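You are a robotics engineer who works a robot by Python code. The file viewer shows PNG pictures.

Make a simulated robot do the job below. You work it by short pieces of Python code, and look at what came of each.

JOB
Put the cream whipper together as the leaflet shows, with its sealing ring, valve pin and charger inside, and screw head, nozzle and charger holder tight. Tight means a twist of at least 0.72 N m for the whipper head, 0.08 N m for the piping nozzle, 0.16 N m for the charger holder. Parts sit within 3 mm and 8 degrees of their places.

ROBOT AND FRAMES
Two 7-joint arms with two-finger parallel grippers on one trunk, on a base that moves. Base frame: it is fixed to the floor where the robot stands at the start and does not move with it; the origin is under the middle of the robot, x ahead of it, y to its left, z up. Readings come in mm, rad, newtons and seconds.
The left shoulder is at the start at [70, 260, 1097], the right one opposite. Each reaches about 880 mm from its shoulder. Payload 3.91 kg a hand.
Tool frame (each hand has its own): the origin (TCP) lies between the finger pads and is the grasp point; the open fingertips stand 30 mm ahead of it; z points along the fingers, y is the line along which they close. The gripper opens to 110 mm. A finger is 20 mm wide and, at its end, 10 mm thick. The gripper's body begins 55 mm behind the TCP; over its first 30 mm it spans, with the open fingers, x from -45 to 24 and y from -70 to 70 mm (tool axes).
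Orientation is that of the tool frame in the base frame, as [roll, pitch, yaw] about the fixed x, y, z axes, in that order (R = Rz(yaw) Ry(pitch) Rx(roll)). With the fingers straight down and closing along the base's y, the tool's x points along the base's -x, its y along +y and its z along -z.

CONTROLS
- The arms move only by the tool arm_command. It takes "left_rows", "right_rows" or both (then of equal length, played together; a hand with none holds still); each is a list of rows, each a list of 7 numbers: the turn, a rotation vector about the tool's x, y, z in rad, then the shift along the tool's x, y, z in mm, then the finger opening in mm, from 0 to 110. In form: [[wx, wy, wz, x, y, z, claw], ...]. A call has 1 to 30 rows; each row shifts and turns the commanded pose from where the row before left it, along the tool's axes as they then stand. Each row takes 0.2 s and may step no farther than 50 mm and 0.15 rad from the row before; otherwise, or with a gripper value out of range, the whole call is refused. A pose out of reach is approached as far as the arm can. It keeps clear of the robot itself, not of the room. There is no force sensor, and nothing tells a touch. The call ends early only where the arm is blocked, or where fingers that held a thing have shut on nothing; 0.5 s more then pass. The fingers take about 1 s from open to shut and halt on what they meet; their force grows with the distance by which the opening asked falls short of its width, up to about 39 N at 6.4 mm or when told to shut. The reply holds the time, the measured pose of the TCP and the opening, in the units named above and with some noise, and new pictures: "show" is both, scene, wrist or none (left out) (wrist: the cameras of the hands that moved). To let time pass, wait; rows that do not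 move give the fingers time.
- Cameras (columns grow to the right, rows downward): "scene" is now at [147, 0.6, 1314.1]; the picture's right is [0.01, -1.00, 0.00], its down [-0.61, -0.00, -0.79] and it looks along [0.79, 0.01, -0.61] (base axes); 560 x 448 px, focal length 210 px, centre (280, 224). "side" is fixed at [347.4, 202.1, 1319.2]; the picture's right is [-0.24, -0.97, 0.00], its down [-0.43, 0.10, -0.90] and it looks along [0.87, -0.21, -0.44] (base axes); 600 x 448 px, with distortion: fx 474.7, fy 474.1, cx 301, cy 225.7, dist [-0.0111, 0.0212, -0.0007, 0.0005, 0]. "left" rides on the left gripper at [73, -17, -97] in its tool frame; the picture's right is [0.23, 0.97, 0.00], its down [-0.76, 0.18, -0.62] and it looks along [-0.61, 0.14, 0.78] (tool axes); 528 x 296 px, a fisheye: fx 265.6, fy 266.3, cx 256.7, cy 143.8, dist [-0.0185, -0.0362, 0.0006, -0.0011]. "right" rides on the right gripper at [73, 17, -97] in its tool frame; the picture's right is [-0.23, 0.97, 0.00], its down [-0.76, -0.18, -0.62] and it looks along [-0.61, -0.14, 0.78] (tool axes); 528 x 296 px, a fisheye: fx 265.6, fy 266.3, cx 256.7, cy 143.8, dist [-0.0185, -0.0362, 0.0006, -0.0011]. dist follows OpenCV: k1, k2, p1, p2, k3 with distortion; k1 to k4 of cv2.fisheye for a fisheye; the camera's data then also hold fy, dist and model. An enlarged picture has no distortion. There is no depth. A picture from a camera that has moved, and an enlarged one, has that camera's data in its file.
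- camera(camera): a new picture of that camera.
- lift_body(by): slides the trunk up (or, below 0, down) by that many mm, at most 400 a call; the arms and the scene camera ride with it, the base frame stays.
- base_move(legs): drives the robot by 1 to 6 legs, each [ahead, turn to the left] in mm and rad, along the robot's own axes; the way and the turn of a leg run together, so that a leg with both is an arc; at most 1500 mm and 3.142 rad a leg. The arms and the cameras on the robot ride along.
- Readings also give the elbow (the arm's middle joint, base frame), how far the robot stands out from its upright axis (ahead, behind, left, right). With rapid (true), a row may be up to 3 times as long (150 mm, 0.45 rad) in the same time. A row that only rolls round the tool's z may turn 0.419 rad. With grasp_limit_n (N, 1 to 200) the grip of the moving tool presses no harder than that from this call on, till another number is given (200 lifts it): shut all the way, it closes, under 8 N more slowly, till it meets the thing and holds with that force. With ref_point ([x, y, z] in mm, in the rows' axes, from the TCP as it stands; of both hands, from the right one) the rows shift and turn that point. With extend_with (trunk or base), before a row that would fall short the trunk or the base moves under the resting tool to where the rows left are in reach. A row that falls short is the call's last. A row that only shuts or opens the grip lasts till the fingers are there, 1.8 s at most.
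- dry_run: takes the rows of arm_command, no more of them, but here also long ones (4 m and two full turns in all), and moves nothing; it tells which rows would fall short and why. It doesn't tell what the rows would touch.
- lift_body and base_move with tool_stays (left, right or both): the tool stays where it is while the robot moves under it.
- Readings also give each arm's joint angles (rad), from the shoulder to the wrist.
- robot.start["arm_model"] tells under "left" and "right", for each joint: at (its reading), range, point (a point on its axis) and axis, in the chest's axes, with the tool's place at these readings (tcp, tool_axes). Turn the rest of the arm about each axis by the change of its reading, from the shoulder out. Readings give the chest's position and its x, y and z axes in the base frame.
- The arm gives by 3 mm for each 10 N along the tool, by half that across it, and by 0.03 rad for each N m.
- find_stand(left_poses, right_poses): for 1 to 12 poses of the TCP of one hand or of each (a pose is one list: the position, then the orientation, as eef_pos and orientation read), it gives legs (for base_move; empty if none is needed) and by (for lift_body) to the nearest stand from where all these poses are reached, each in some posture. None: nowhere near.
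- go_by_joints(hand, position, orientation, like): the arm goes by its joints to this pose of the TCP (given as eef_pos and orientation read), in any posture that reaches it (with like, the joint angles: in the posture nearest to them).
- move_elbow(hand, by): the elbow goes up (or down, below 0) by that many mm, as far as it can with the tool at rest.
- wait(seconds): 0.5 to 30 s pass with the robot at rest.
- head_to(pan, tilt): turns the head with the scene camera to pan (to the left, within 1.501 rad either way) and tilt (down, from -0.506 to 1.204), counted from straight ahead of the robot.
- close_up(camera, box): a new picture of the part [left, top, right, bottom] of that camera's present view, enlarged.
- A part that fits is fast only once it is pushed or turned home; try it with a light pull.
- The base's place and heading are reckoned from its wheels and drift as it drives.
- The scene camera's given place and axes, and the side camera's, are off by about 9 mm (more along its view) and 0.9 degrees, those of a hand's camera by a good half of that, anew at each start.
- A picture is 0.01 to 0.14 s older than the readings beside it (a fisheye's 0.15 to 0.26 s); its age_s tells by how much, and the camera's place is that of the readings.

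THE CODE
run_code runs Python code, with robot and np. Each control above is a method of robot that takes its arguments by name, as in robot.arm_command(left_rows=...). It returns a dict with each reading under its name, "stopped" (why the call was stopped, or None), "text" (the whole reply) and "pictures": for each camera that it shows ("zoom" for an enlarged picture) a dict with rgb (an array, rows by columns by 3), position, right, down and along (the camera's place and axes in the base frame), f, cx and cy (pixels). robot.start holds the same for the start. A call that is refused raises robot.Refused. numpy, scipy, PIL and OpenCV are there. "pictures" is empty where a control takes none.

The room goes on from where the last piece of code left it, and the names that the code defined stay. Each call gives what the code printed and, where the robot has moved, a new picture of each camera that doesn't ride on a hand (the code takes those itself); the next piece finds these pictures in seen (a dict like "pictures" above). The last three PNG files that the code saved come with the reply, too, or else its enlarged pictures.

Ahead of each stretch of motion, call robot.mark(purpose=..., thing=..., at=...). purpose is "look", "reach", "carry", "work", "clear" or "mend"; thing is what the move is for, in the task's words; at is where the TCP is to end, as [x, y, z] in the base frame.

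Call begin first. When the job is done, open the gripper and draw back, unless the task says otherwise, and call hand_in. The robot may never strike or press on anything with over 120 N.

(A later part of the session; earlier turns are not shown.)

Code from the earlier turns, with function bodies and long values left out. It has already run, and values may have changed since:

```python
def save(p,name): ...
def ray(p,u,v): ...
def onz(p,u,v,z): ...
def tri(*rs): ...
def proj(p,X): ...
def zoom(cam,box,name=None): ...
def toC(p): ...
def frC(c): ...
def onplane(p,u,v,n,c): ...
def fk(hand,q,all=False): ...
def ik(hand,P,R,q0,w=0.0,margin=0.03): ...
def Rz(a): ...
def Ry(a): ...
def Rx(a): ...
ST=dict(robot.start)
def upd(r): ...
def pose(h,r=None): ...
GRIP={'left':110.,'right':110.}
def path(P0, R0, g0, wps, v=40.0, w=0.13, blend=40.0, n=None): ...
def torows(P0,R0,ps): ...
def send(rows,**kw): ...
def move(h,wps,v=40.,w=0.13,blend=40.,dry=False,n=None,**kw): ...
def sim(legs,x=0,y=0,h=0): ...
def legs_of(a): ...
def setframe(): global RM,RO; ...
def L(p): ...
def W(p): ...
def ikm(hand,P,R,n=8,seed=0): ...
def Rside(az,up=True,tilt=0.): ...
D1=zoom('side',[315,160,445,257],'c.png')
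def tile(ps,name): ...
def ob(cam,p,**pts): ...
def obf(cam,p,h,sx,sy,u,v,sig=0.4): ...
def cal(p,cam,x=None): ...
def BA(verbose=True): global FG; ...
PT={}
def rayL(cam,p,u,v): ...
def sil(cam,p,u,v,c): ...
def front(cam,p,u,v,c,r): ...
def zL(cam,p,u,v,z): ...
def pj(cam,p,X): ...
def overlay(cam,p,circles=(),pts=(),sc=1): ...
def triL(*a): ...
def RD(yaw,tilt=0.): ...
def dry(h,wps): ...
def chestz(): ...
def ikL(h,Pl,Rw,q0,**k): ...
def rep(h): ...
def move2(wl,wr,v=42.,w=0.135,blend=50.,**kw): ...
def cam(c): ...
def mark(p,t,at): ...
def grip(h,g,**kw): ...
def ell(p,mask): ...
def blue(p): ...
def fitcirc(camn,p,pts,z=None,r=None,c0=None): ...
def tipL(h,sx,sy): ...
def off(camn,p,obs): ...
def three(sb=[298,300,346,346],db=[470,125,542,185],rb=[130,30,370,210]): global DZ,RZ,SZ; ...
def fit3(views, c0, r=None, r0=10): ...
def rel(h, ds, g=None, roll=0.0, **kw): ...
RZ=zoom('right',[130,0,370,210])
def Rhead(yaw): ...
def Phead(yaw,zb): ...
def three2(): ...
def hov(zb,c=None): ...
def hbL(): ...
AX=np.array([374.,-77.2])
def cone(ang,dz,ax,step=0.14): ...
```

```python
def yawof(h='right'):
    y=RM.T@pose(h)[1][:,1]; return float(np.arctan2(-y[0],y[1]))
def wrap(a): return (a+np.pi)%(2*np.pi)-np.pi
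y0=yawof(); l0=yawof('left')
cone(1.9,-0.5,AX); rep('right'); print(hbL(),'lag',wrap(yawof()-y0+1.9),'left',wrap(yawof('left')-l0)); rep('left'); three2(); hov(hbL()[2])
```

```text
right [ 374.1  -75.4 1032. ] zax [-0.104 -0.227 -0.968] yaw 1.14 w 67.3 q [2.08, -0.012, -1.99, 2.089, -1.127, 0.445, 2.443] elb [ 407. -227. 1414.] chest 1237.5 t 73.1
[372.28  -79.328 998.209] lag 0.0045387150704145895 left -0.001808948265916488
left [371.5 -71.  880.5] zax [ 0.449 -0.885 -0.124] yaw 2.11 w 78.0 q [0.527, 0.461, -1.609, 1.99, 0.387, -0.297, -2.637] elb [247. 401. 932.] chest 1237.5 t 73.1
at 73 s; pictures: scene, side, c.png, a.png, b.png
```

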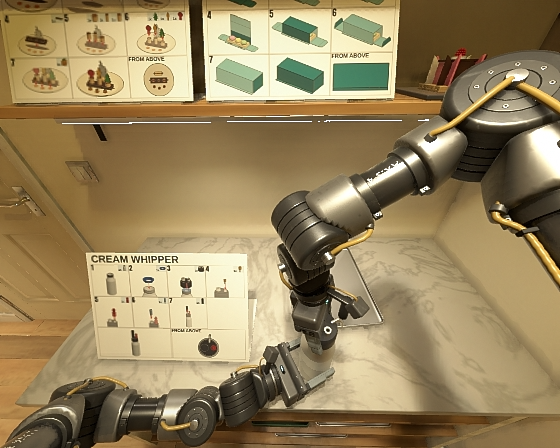

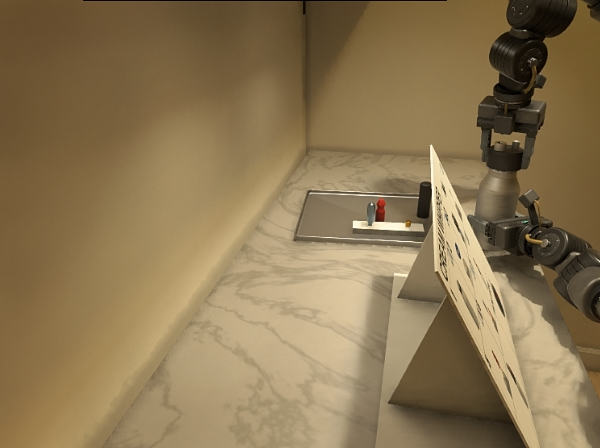

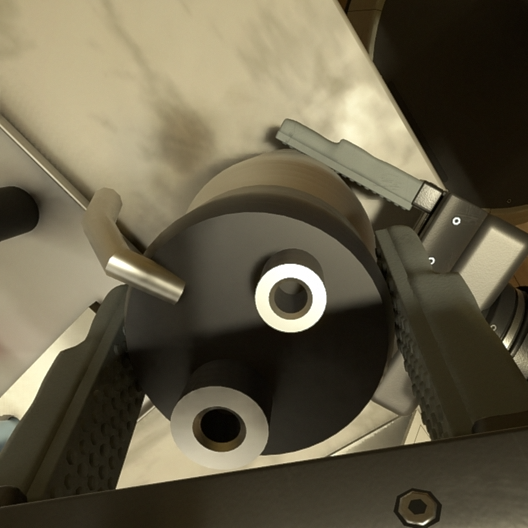

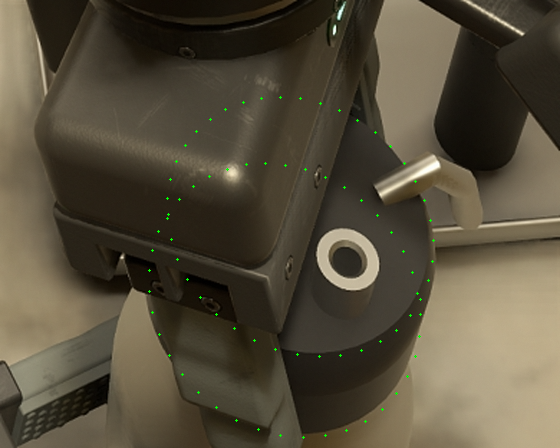

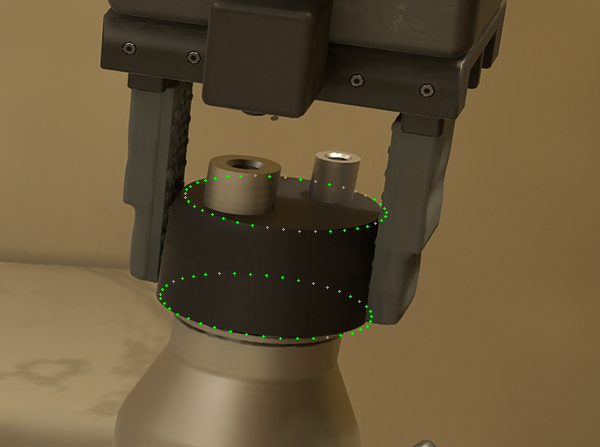

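```python
def rollrows(a,g,dz=0.,step=0.4):
    n=int(np.ceil(abs(a)/step)); return [[0,0,float(a/n),0,0,float(dz/n),float(g)] for i in range(n)]
mark('work','whipper head (new grip to screw on)',[374,-77.2,1033])
rel('right',[[0,0,2],[0,0,1],[0,0,0]],g=86)
P,R=pose('right'); yw=yawof()
ps=path(P,R,86,[(W([*AX,1080]),RD(yw),86)],v=20); rows=torows(P,R,ps)
back=(-0.35-yw)%(2*np.pi); print(yw,back)
rows+=rollrows(-back,86)+[[0,0,0,0,0,z,82] for z in(12,18,12,5)]
print(robot.dry_run(right_rows=rows)['text'])
send({'right':rows}); rep('right'); three2()
```

```text
1.1299271102316433 4.803258196947943
every row is in reach
right [ 376.   -77.8 1031.5] zax [-0.004 -0.005 -1.   ] yaw -0.35 w 81.4 q [2.103, 0.127, -2.0, 2.253, -0.976, 0.208, -2.292] elb [ 404. -282. 1417.] chest 1237.9 t 78.5
at 79 s; pictures: scene, side, a.png, b.png, c.png
```

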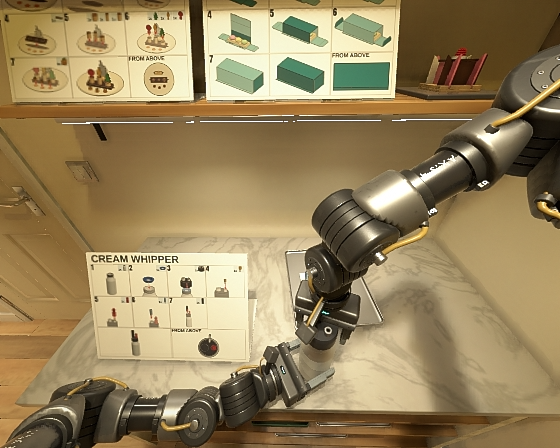

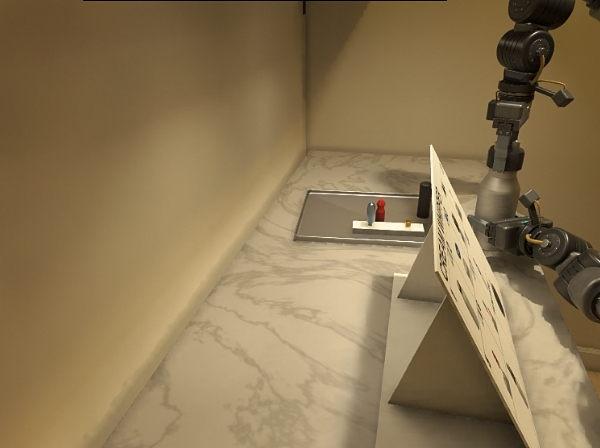

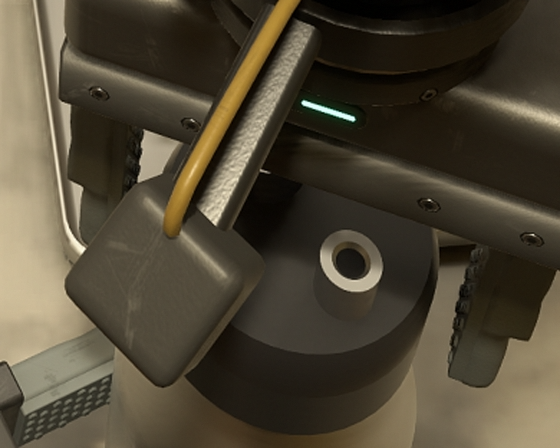

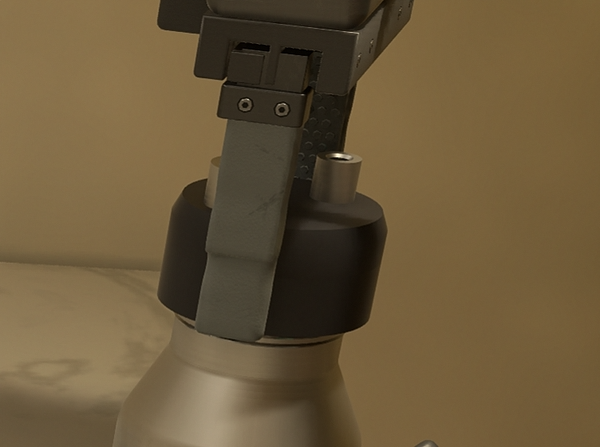

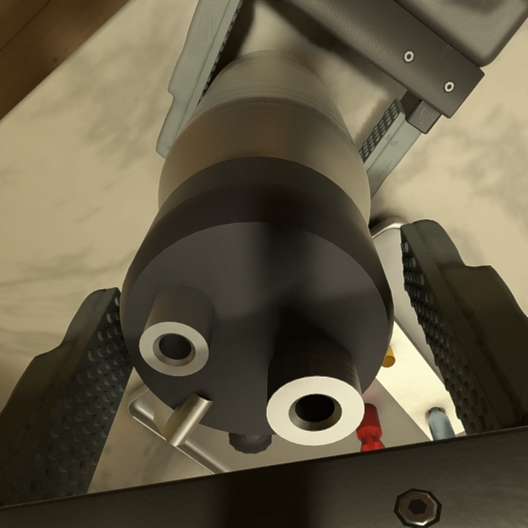

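```python
rel('right',[[-2.2,0.5,0]]); grip('right',0); rep('right'); rep('left')
RZ0=zoom('right',[130,0,370,210])
y0=yawof(); l0=yawof('left'); tot=0
mark('work','whipper head',[374,-77.2,1029])
for a in (1.3,1.3,1.3,1.25):
    r=send({'right':rollrows(a,0,dz=a*0.55+(1.0 if tot==0 else 0),step=0.27)}); tot+=a
    lag=wrap(yawof()-y0+tot); dl=wrap(yawof('left')-l0); print(round(tot,2),'lag',round(lag,3),'left',round(dl,3),L(pose('right')[0]),ST['right_gripper_width'])
    if r['stopped'] or lag>0.022 or dl<-0.012: break
rep('right'); three2(); tile([RZ0,RZ],'c.png')
```

```text
right [ 372.5  -76.2 1032.1] zax [-0.003  0.    -1.   ] yaw -0.35 w 67.0 q [2.117, 0.124, -2.012, 2.262, -0.953, 0.204, -2.283] elb [ 402. -277. 1424.] chest 1237.5 t 80.3
left [371.3 -71.2 880.5] zax [ 0.454 -0.882 -0.127] yaw 2.085 w 78.0 q [0.527, 0.459, -1.609, 1.993, 0.387, -0.305, -2.642] elb [249. 399. 931.] chest 1237.5 t 80.3
1.3 lag 0.002 left -0.006 [ 373.373  -76.753 1032.5  ] 67.0
2.6 lag 0.003 left -0.006 [ 372.92  -77.42 1031.  ] 67.0
3.9 lag 0.002 left -0.007 [ 373.237  -76.931 1030.1  ] 67.0
5.15 lag -0.001 left -0.007 [ 372.603  -77.909 1029.4  ] 67.0
right [ 372.6  -77.9 1029.4] zax [ 0.    -0.003 -1.   ] yaw 0.782 w 67.0 q [2.058, 0.141, -1.944, 2.26, -1.044, 0.194, 2.868] elb [ 409. -283. 1405.] chest 1238.0 t 86.4
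at 86 s; pictures: scene, side, a.png, b.png, c.png
```

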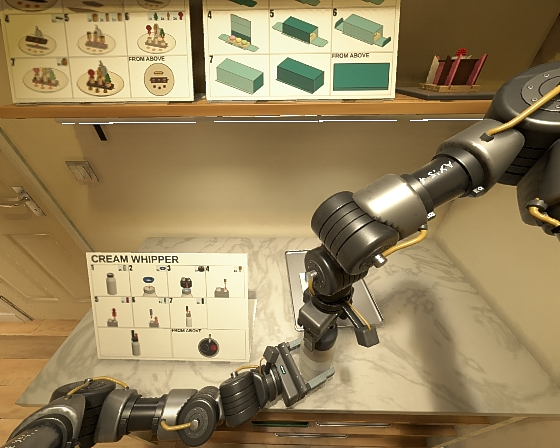

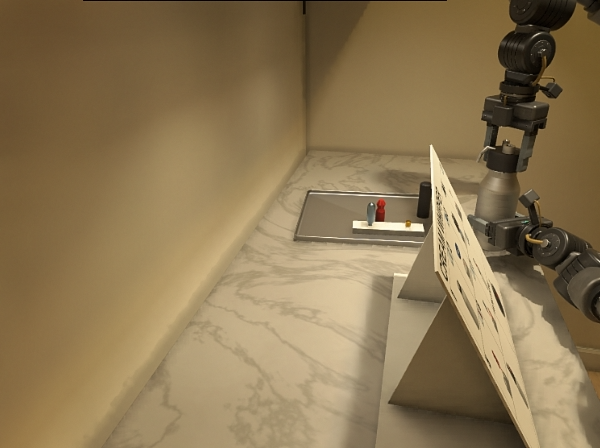

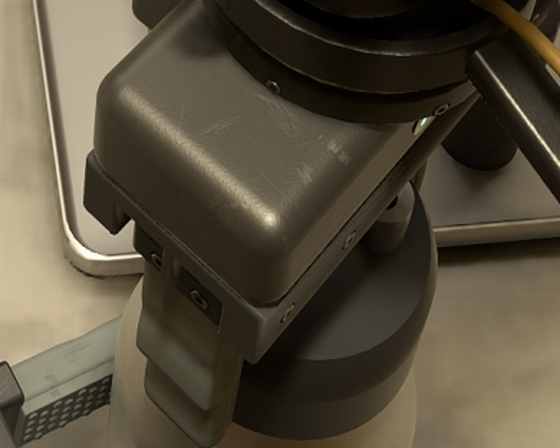

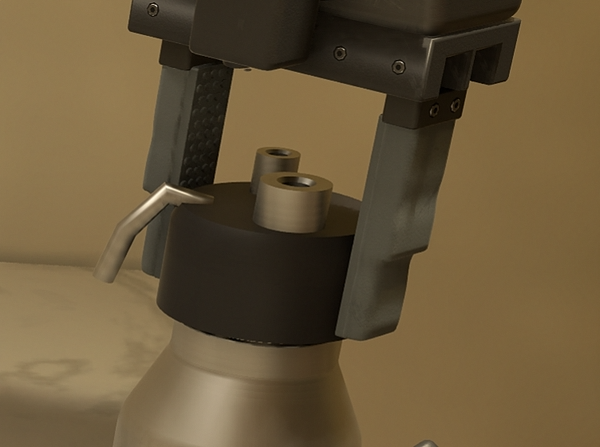

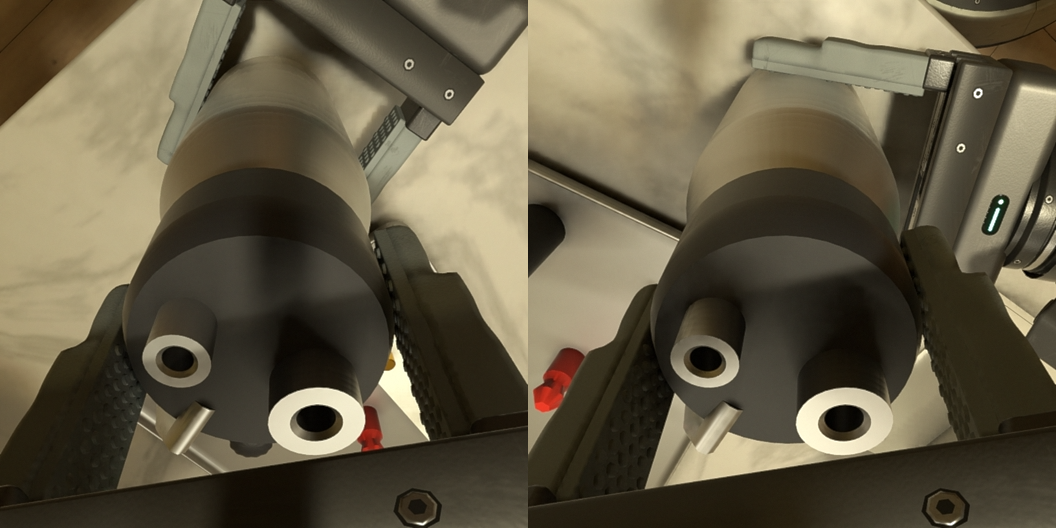

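```python
mark('work','whipper head (new grip to screw on)',[373,-77.3,1029])
rows=[[0,0,0,0,0,-1,86],[0,0,0,0,0,0,86],[0,0,0,0,0,0,86]]+[[0,0,0,0,0,-z,86] for z in(8,20,17)]+rollrows(-5.7,86)+[[0,0,0,0,0,z,82] for z in(13,18,10,4)]
send({'right':rows}); grip('right',0); rep('right')
RZ0=zoom('right',[130,0,370,210])
y0=yawof(); l0=yawof('left'); tot=0
mark('work','whipper head',[373,-77.3,1027])
for a in [0.95]*6:
    r=send({'right':rollrows(a,0,dz=a*0.5+(0.7 if tot==0 else 0),step=0.24)}); tot+=a
    lag=wrap(yawof()-y0+tot); dl=wrap(yawof('left')-l0); print(round(tot,2),'lag',round(lag,3),'left',round(dl,3),L(pose('right')[0]),ST['right_gripper_width'])
    if r['stopped'] or lag>0.015 or dl<-0.012: break
print(r['text']); three2(); tile([RZ0,RZ],'c.png')
```

```text
right [ 371.4  -76.9 1028.8] zax [ 0.002  0.002 -1.   ] yaw 0.201 w 67.0 q [2.114, 0.117, -2.019, 2.264, -0.949, 0.192, -2.829] elb [ 402. -276. 1424.] chest 1237.5 t 92.8
0.95 lag 0.005 left 0.001 [ 371.853  -76.606 1028.5  ] 67.0
1.9 lag -0.0 left 0.004 [ 372.887  -75.989 1030.   ] 67.0
2.85 lag -0.003 left 0.003 [ 373.774  -76.891 1027.3  ] 67.0
3.8 lag -0.004 left -0.001 [ 373.184  -77.959 1028.2  ] 67.0
4.75 lag -0.0 left -0.004 [ 372.245  -77.862 1028.   ] 67.0
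5.7 lag -0.0 left -0.002 [ 373.275  -77.691 1026.2  ] 67.0
time: 100.5
left_eef_pos: [1165.4, -374.7, 880.5]
left_orientation: [3.096, -1.443, 0.058]
left_gripper_width: 78.0
left_joint angles: [0.529, 0.461, -1.611, 1.993, 0.386, -0.3, -2.639]
left_elbow: [686.6, -279.1, 932.8]
right_eef_pos: [1172.2, -375.7, 1026.2]
right_orientation: [3.141, 0.003, -1.242]
right_gripper_width: 67.0
right_joint angles: [2.051, 0.141, -1.948, 2.265, -1.04, 0.18, 2.869]
right_elbow: [1377.5, -433.7, 1404.0]
right joints allow a turn about the tool's z of: [0.0, -5.76]
trunk travel left (down, up): [-748.0, 192.0]
robot x, y, heading: [939.5, -673.9, 1.114]
stands out: [489.0, 284.0, 462.0, 365.0]
chest position: [938.4, -675.3, 1236.7]
chest axes: [[0.4396, 0.8982, -0.0002], [-0.8982, 0.4396, 0.0001], [0.0002, 0.0002, 1.0]]
head pan, tilt: [0.007, 0.654]
at 101 s; pictures: scene, side, a.png, b.png, c.png
```

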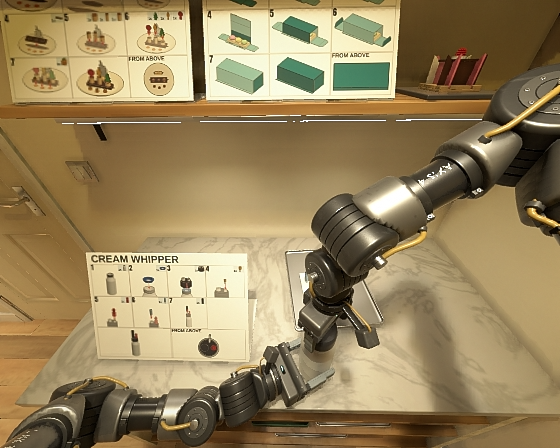

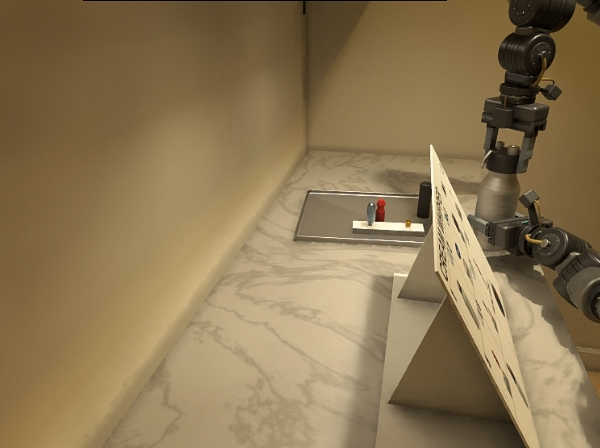

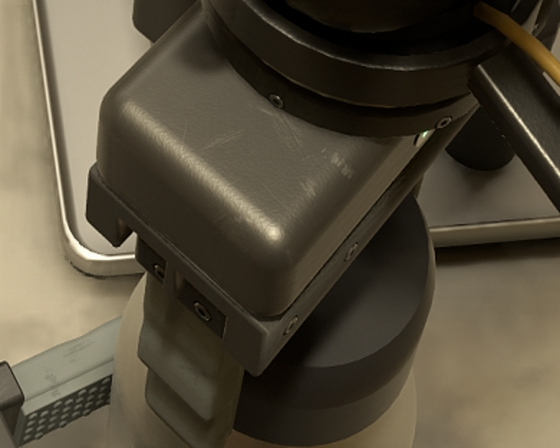

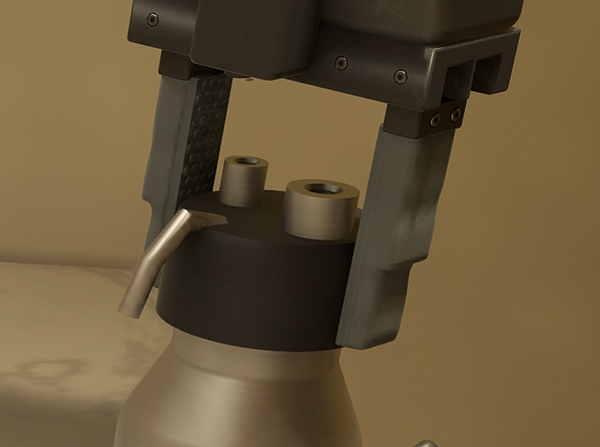

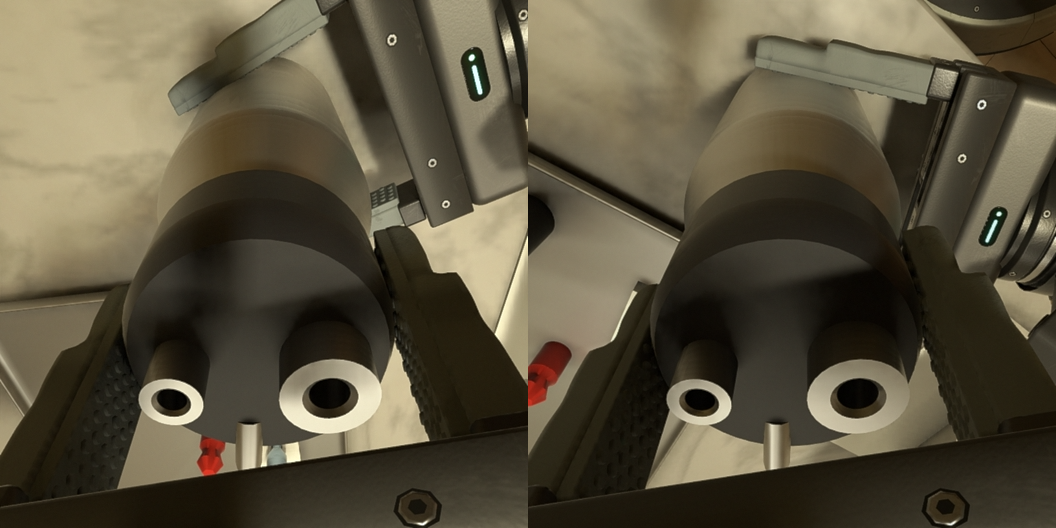

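```python
mark('work','whipper head (new grip to screw on)',[373,-77.3,1026])
send({'right':rows}); grip('right',0); rep('right')
RZ0=zoom('right',[130,0,370,210]); DB0=zoom('side',[470,135,540,200]); LB0=cam('left')
y0=yawof(); l0=yawof('left'); tot=0
mark('work','whipper head',[373,-77.3,1024])
for a in [0.71]*8:
    r=send({'right':rollrows(a,0,dz=a*0.5+(0.7 if tot==0 else 0),step=0.24)}); tot+=a
    lag=wrap(yawof()-y0+tot); dl=wrap(yawof('left')-l0); print(round(tot,2),'lag',round(lag,3),'left',round(dl,3),L(pose('right')[0]),ST['right_gripper_width'])
    if r['stopped'] or lag>0.012 or dl<-0.012: break
rep('right'); rep('left'); three2(); tile([RZ0,RZ],'c.png'); DB1=zoom('side',[470,135,540,200]); tile([DB0,DB1],'b.png')
```

```text
right [ 373.3  -77.1 1026.3] zax [ 0.001 -0.002 -1.   ] yaw 0.2 w 67.3 q [2.103, 0.117, -2.016, 2.264, -0.958, 0.187, -2.827] elb [ 406. -278. 1417.] chest 1236.4 t 107.1
0.71 lag 0.0 left -0.002 [ 371.763  -76.65  1025.8  ] 67.3
1.42 lag 0.005 left -0.001 [ 372.113  -77.592 1026.2  ] 67.3
2.13 lag -0.0 left -0.007 [ 372.387  -77.013 1025.8  ] 67.3
2.84 lag -0.002 left -0.005 [ 373.288  -76.126 1025.3  ] 67.3
3.55 lag -0.007 left -0.001 [ 373.378  -76.082 1025.   ] 67.3
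4.26 lag 0.016 left -0.019 [ 373.447  -78.498 1024.3  ] 67.3
right [ 373.4  -78.5 1024.3] zax [ 0.009  0.001 -1.   ] yaw 2.239 w 67.3 q [2.061, 0.133, -1.969, 2.269, -1.021, 0.169, 1.419] elb [ 411. -282. 1405.] chest 1238.0 t 113.8
left [368.8 -71.9 880. ] zax [ 0.434 -0.892 -0.125] yaw 2.03 w 77.6 q [0.539, 0.464, -1.614, 1.99, 0.372, -0.286, -2.632] elb [252. 398. 936.] chest 1238.0 t 113.8
at 114 s; pictures: scene, side, a.png, c.png, b.png
```

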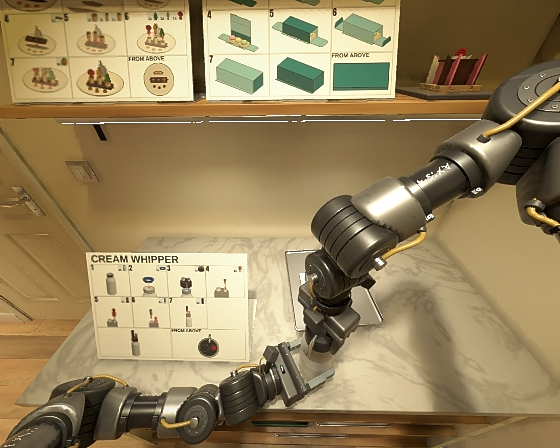

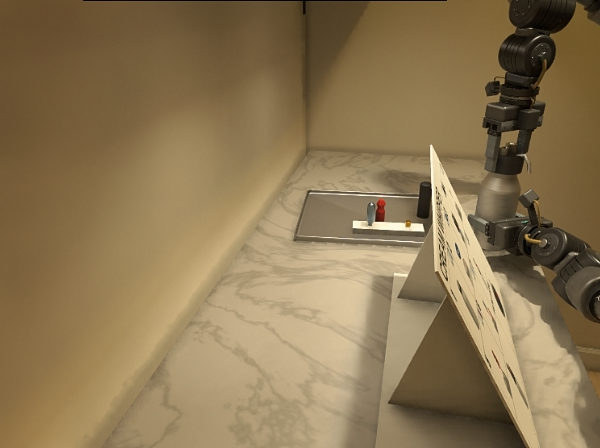

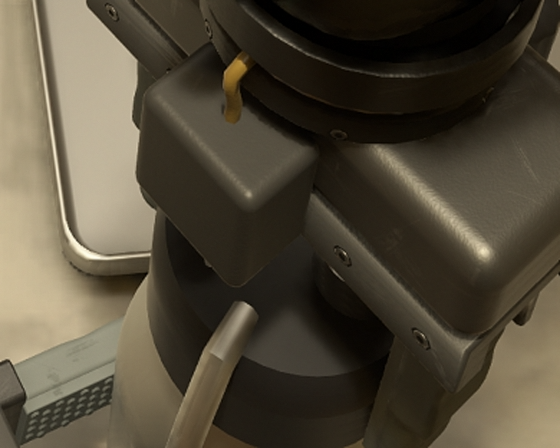

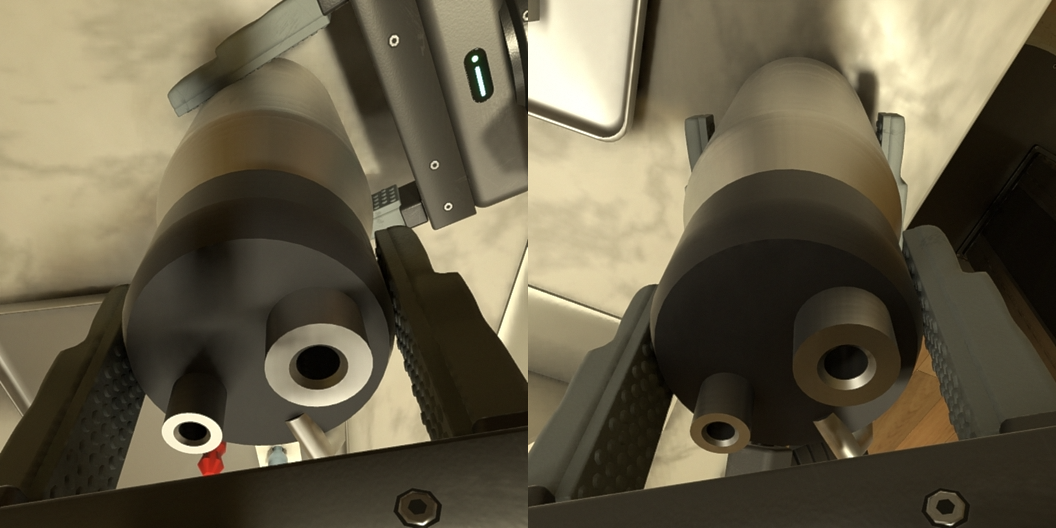

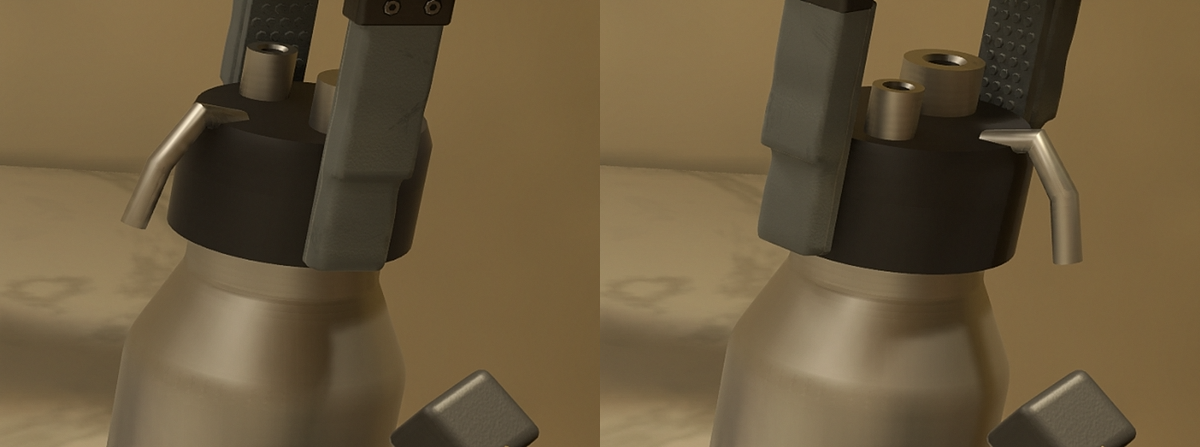

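```python
for a in [0.12]*3:
    r=send({'right':rollrows(a,0,dz=0.05,step=0.07)}); tot+=a
    lag=wrap(yawof()-y0+tot); dl=wrap(yawof('left')-l0); print(round(tot,2),'lag',round(lag,3),'left',round(dl,3),L(pose('right')[0]),ST['right_gripper_width'],L(pose('left')[0]),ST['left_gripper_width'])
    if r['stopped'] or lag>0.036: break
rep('right'); rep('left'); three2(); tile([RZ0,RZ],'c.png'); DB2=zoom('side',[470,135,540,200]); tile([DB1,DB2],'b.png')
```

```text
4.38 lag 0.044 left -0.041 [ 373.579  -78.767 1024.2  ] 67.3 [368.581 -72.196 879.9  ] 77.6
right [ 373.6  -78.8 1024.2] zax [ 0.004  0.002 -1.   ] yaw 2.147 w 67.3 q [2.058, 0.134, -1.965, 2.265, -1.025, 0.175, 1.506] elb [ 413. -283. 1405.] chest 1238.0 t 114.6
left [368.6 -72.2 879.9] zax [ 0.414 -0.902 -0.125] yaw 2.04 w 77.6 q [0.553, 0.469, -1.618, 1.984, 0.349, -0.271, -2.608] elb [257. 402. 938.] chest 1238.0 t 114.6
at 115 s; pictures: scene, side, a.png, c.png, b.png
```

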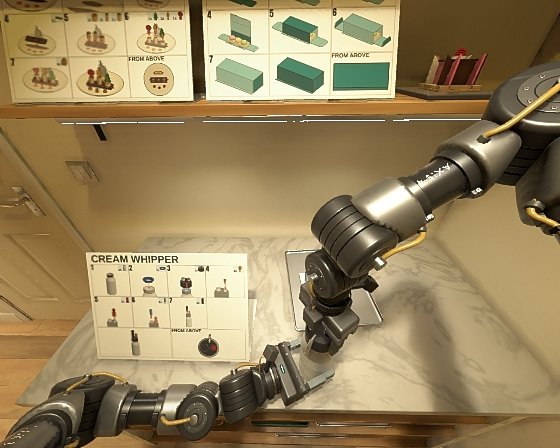

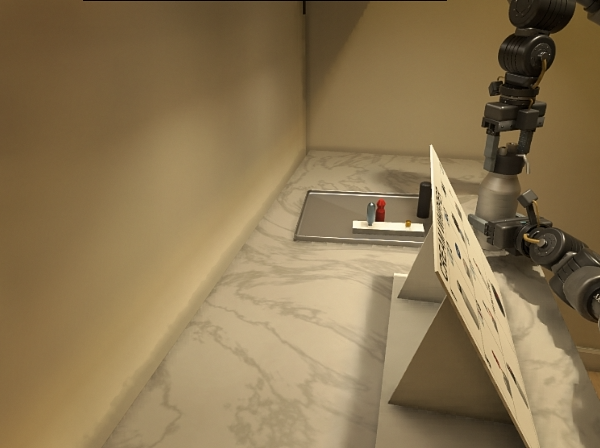

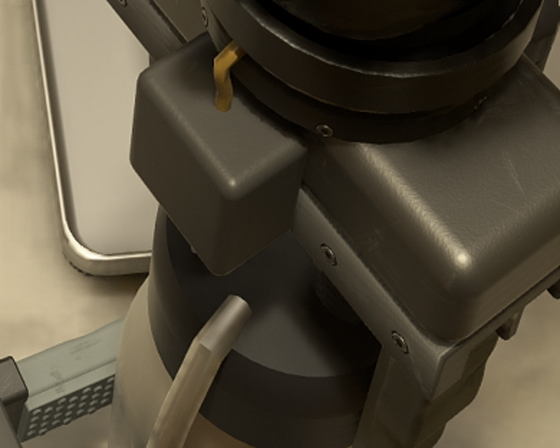

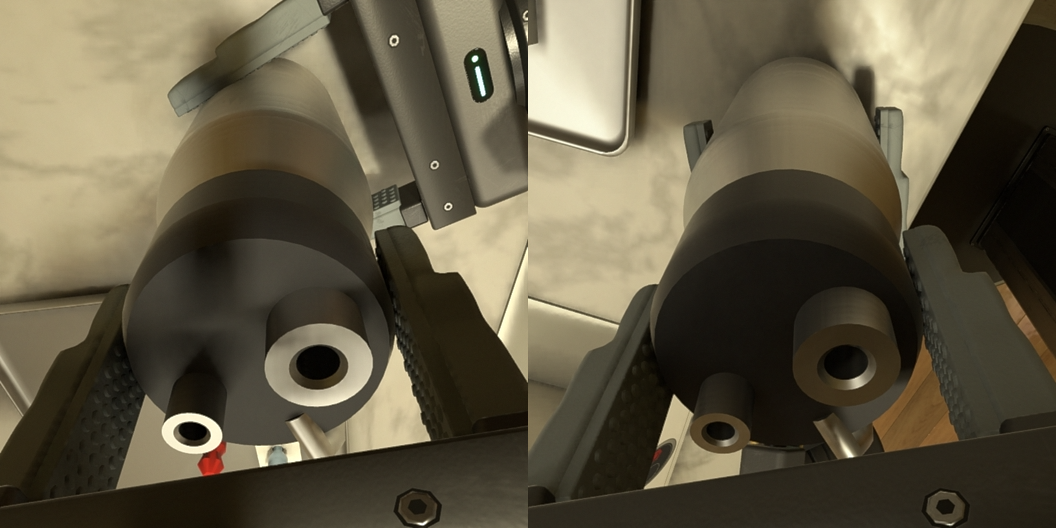

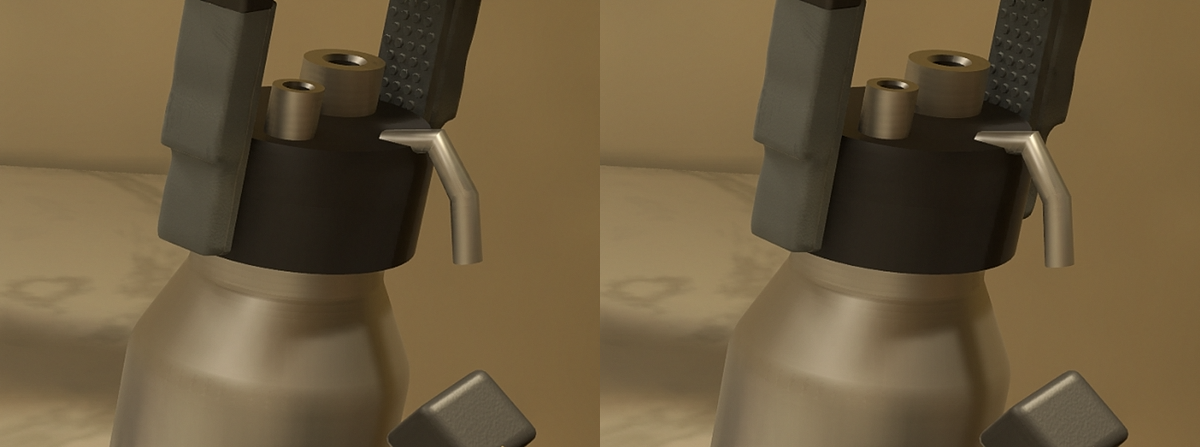

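```python
P,R=pose('right')
for z in (1038,1040,1042,1044):
    o2=zL('right',RZ,192,432,z); i2=zL('right',RZ,319,364,z); print(z,np.linalg.norm(o2-i2).round(2),R.T@(W(i2+(o2-i2)*0.465)-P))
pin=L(PT['pin']); print('pin',sil('side',D1,416.5,282,pin),sil('side',D1,443.5,282,pin),front('side',D1,429,308,pin,6.3))
mark('reach','valve pin',[550,-88.6,871])
send({'right':[[0,0,-0.03,0,0,-1,86],[0,0,0,0,0,0,86],[0,0,0,0,0,0,86]]})
wr=[(W([374,-78,1092]),None,86),(W([470,-84,1075]),RD(-3.6),60),(W([550.5,-88.6,960]),RD(-np.pi),32),(W([550.5,-88.6,890]),None,30)]
move('right',wr,v=35,blend=30); rep('right')
LZ=zoom('left',[50,20,130,100]); DZ=zoom('side',[380,195,436,237]); RZ=zoom('right',[200,40,320,160]); tile([LZ,DZ],'a.png'); save(overlay('right',RZ,[(pin,6.3)]),'b.png')
S8=zoom('scene',[298,308,342,343]); D10=zoom('side',[480,132,532,171]); tile([S8,D10],'c.png')
```

```text
1038 36.58 [ -1.44   -0.234 -13.801]
1040 35.64 [  0.396   0.319 -15.801]
1042 34.7 [  2.231   0.872 -17.802]
1044 33.76 [  4.067   1.425 -19.803]
pin [  7. 850.] [ -5.9 851.4] 839.5
right [550.3 -88.4 889.7] zax [-0.004 -0.002 -1.   ] yaw 3.14 w 30.4 q [1.723, 0.084, -2.197, 1.484, -0.972, 0.204, -0.157] elb [ 448. -265. 1279.] chest 1238.2 t 118.8
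at 119 s; pictures: scene, side, a.png, b.png, c.png
```

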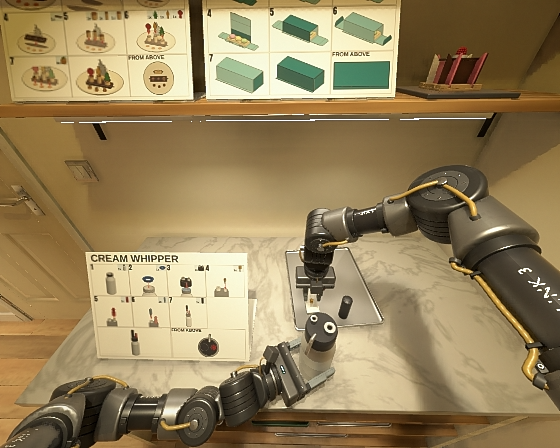

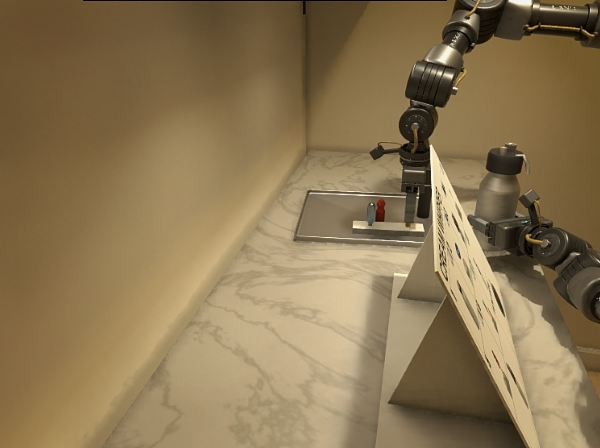

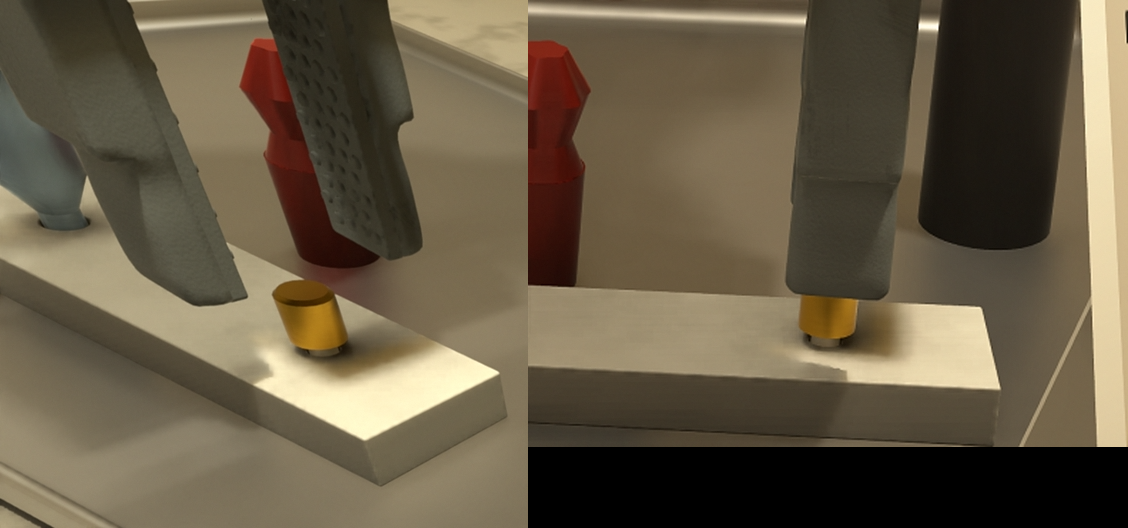

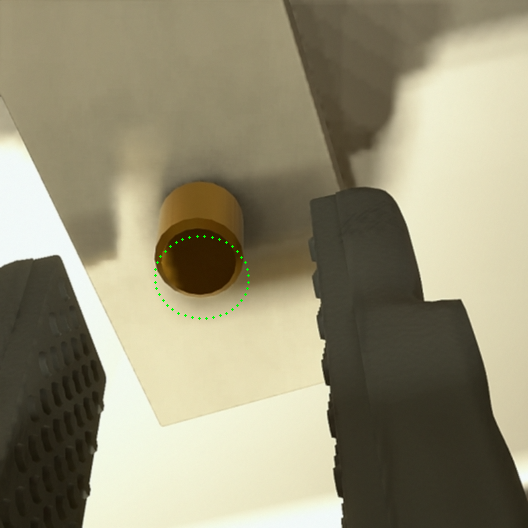

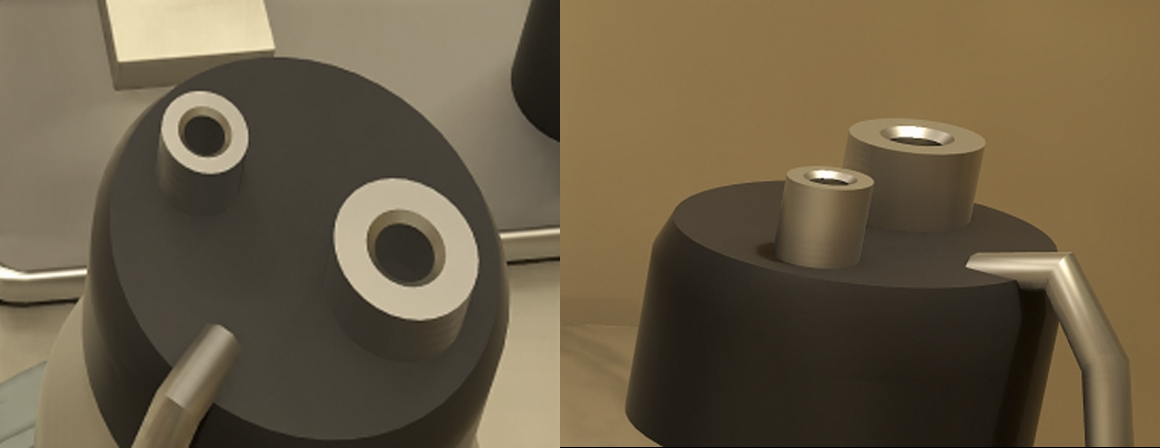

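```python
oL=off('left',LZ,[(1,1,(331,235)),(-1,1,(393,260)),(-1,-1,(248,298))]); print(oL)
pp=triL(('left',LZ,*(np.array([303,291.5])-oL)),('right',RZ,201,262)); print(pp); pp=pp[0]
OP=triL(('scene',S8,204.5,131.5),('side',D10,830-560,177.5)); IP=triL(('scene',S8,406,248),('side',D10,917-560,136)); print(OP,IP); OP=OP[0];IP=IP[0]
tg=np.array([552.2,-88.3,(pp[2]+851.6)/2+20.5]); print(tg)
cur=L(pose('right')[0]); d=tg-cur
rel('right',[d*[.6,.6,.2],d*[.4,.4,.3],d*[0,0,.3],d*[0,0,.2]],g=24); grip('right',0,grasp_limit_n=15); rep('right')
LZ=zoom('left',[50,20,130,100]); RZ=zoom('right',[200,40,320,160]); tile([LZ,RZ],'a.png')
```

```text
[2.921 0.683]
(array([552.095, -89.204, 851.008]), [0.09539165687143711, 0.09539165687146157])
(array([ 384.208,  -60.801, 1041.991]), [0.3638168582924233, 0.3638168582923823]) (array([ 365.335,  -90.548, 1041.768]), [0.29810111616898344, 0.2981011161691145])
[552.2   -88.3   871.804]
right [550.5 -88.5 871.3] zax [-0.006 -0.002 -1.   ] yaw 3.14 w 11.0 q [1.686, 0.072, -2.21, 1.447, -0.958, 0.192, -0.175] elb [ 452. -261. 1266.] chest 1238.2 t 121.3
at 121 s; pictures: scene, side, a.png
```

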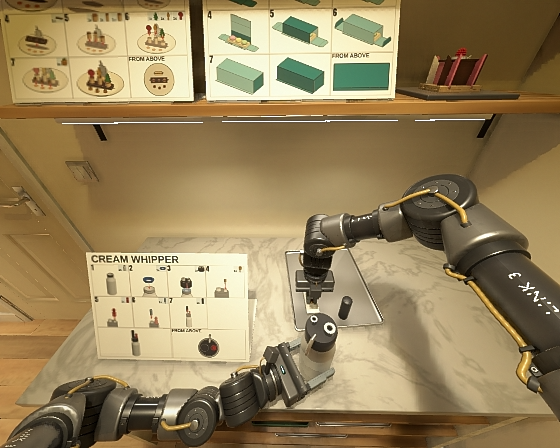

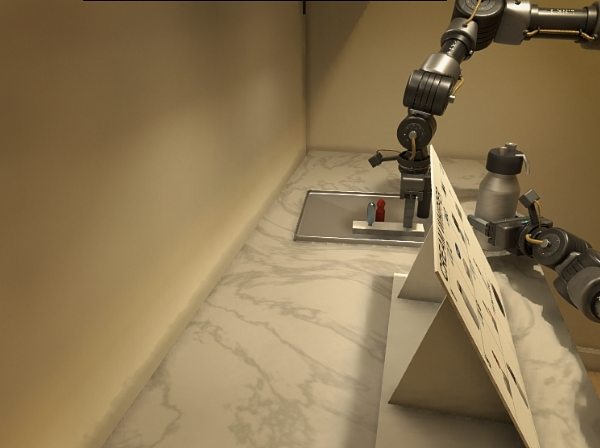

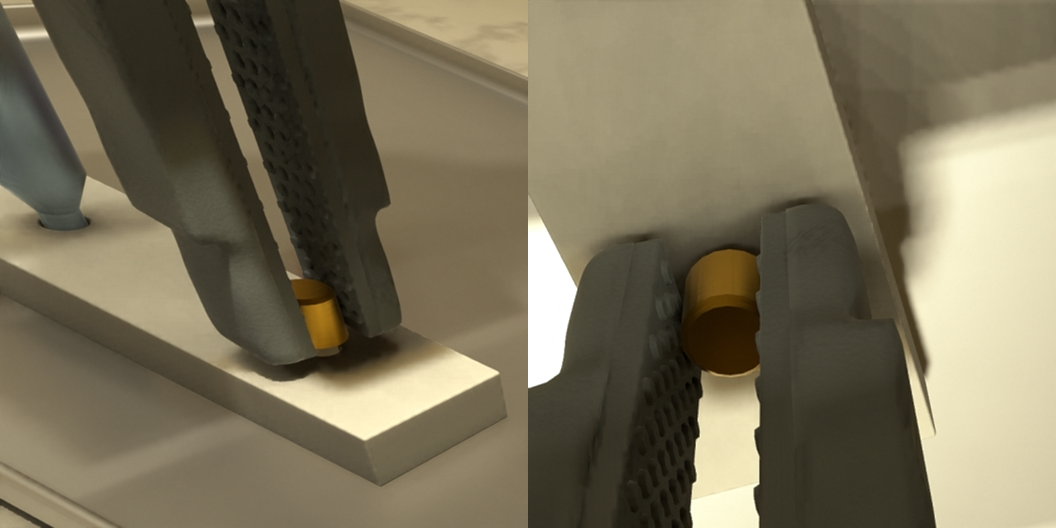

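```python
mark('carry','valve pin',[383,-60.8,1074])
def liftgo(lift,wps,v=35,blend=40,**kw):
    P,R=pose('right'); g=GRIP['right']; ps=[]; z=0
    for s in lift: z+=s; ps.append((P+[0,0,z],R,g))
    ps+=path(ps[-1][0],R,g,wps,v=v,blend=blend)
    return send({'right':torows(P,R,ps)},**kw)
liftgo([4,8,12],[(W([545,-87,1010]),RD(-np.pi),None),(W([420,-66,1140]),None,None),(W([383,-60.8,1120]),None,None),(W([383,-60.8,1097]),None,None)],v=32); rep('right')
def two(db=[480,120,536,162],rb=[200,40,320,160],sb=[294,296,338,331]):
    global DZ,RZ,SZ
    DZ=zoom('side',db); RZ=zoom('right',rb); SZ=zoom('scene',sb); save(DZ,'a.png'); save(RZ,'b.png'); save(SZ,'c.png')
two()
```

```text
right [ 381.5  -61.1 1096.8] zax [ 0.     0.001 -1.   ] yaw 3.14 w 11.0 q [2.136, 0.164, -1.787, 2.185, -1.145, 0.386, 0.473] elb [ 396. -290. 1436.] chest 1238.3 t 125.0
at 125 s; pictures: scene, side, a.png, b.png, c.png
```

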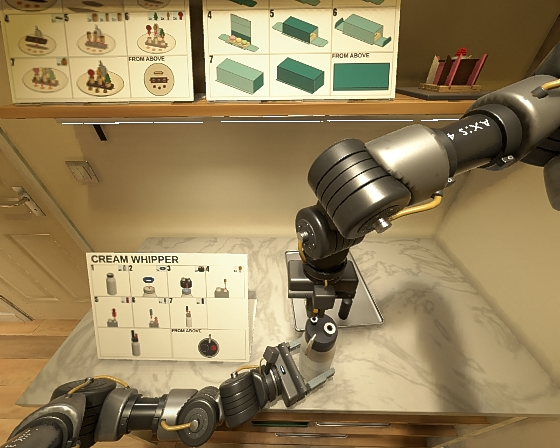

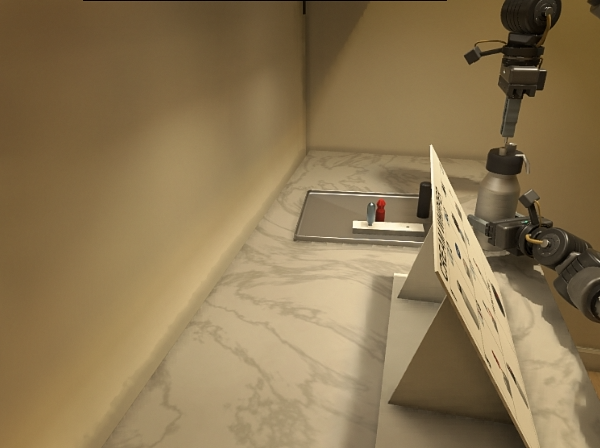

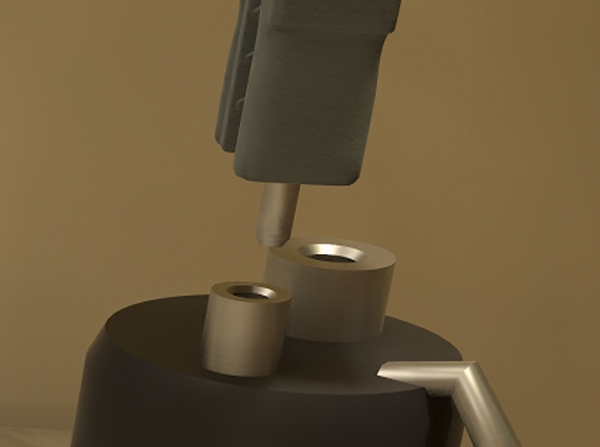

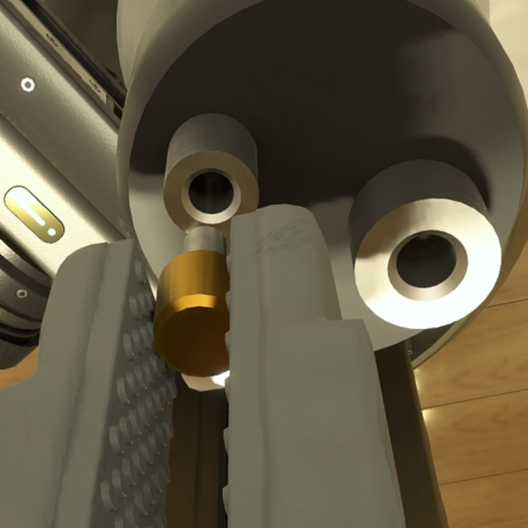

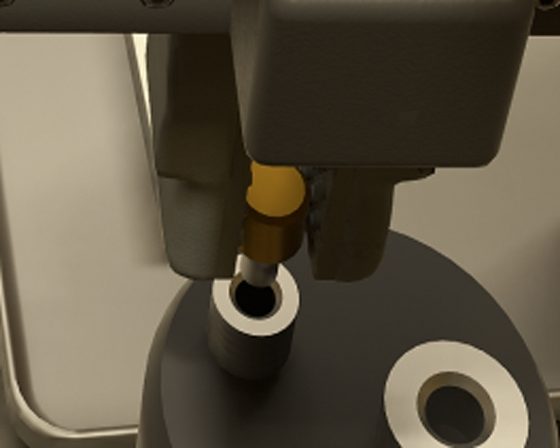

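```python
po=triL(('side',DZ,251,292.5),('scene',SZ,255.5,295)); ti=triL(('side',DZ,272,243),('scene',SZ,257,273)); print(po,ti,ti[0]-po[0])
oR=np.array([211,190])-pj('right',RZ,po[0])[0]; t2=triL(('side',DZ,272,243),('right',RZ,*(np.array([205,243])-oR))); print(t2[0]-po[0])
d=po[0]-(ti[0]+t2[0])/2; print(d)
rel('right',[[d[0]*.6,d[1]*.6,(d[2]+2)*.5],[d[0]*.4,d[1]*.4,(d[2]+2)*.5]]); rep('right'); two()
```

```text
(array([ 383.477,  -61.156, 1041.384]), [0.39646101899279595, 0.39646101899259584]) (array([ 381.707,  -60.337, 1051.2  ]), [0.3006036146037729, 0.3006036146035144]) [-1.77   0.819  9.816]
[-1.996  1.301 10.432]
[  1.883  -1.06  -10.124]
right [ 385.4  -61.8 1088.2] zax [ 0.002  0.001 -1.   ] yaw 3.14 w 11.0 q [2.131, 0.161, -1.817, 2.182, -1.126, 0.367, 0.466] elb [ 397. -289. 1431.] chest 1238.0 t 125.8
at 126 s; pictures: scene, side, a.png, b.png, c.png
```

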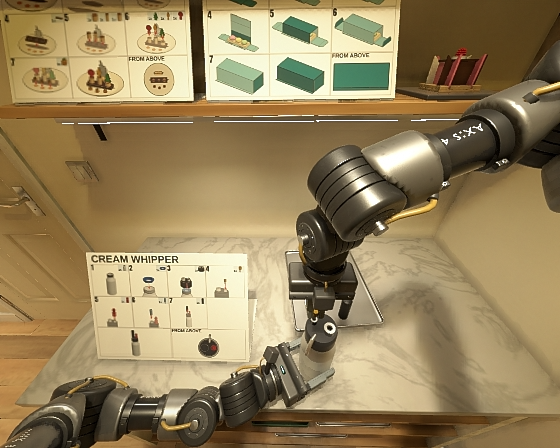

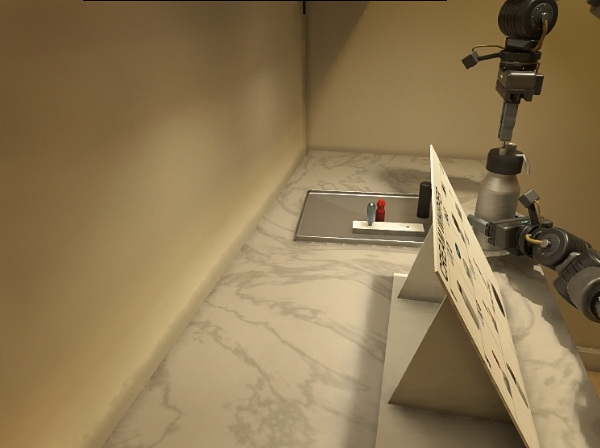

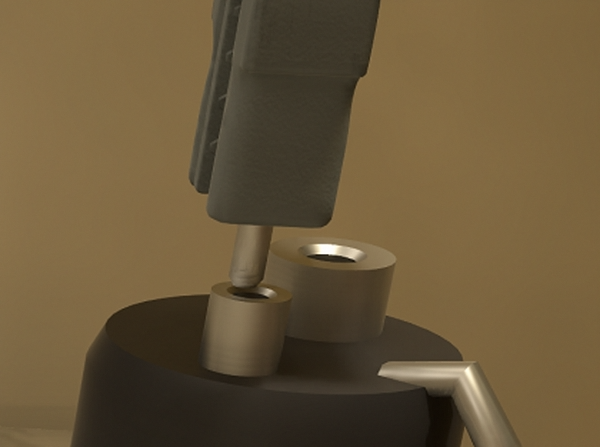

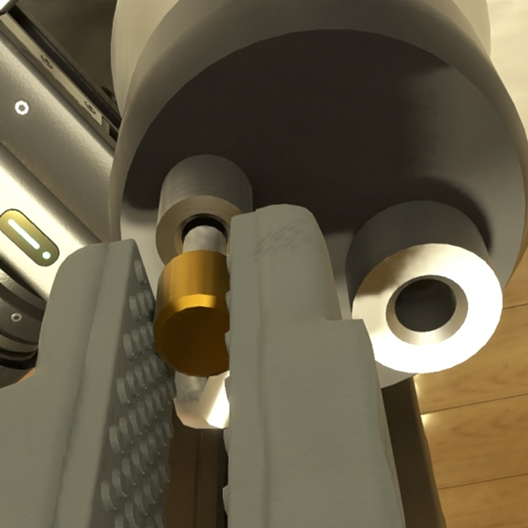

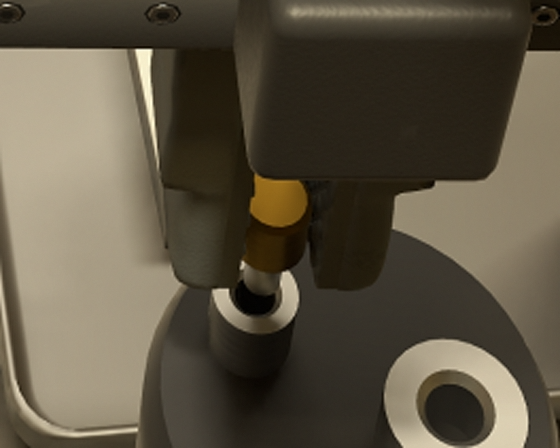

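```python
rel('right',[[-0.9,0.1,-1],[0,0,-2],[0,0,-3],[0,0,-3],[0,0,-3],[0,0,-2]]); rep('right'); two()
```

```text
right [ 384.2  -61.5 1074.5] zax [ 0.     0.003 -1.   ] yaw 3.14 w 11.0 q [2.101, 0.154, -1.829, 2.19, -1.122, 0.326, 0.471] elb [ 404. -290. 1421.] chest 1238.0 t 127.5
at 128 s; pictures: scene, side, a.png, b.png, c.png
```

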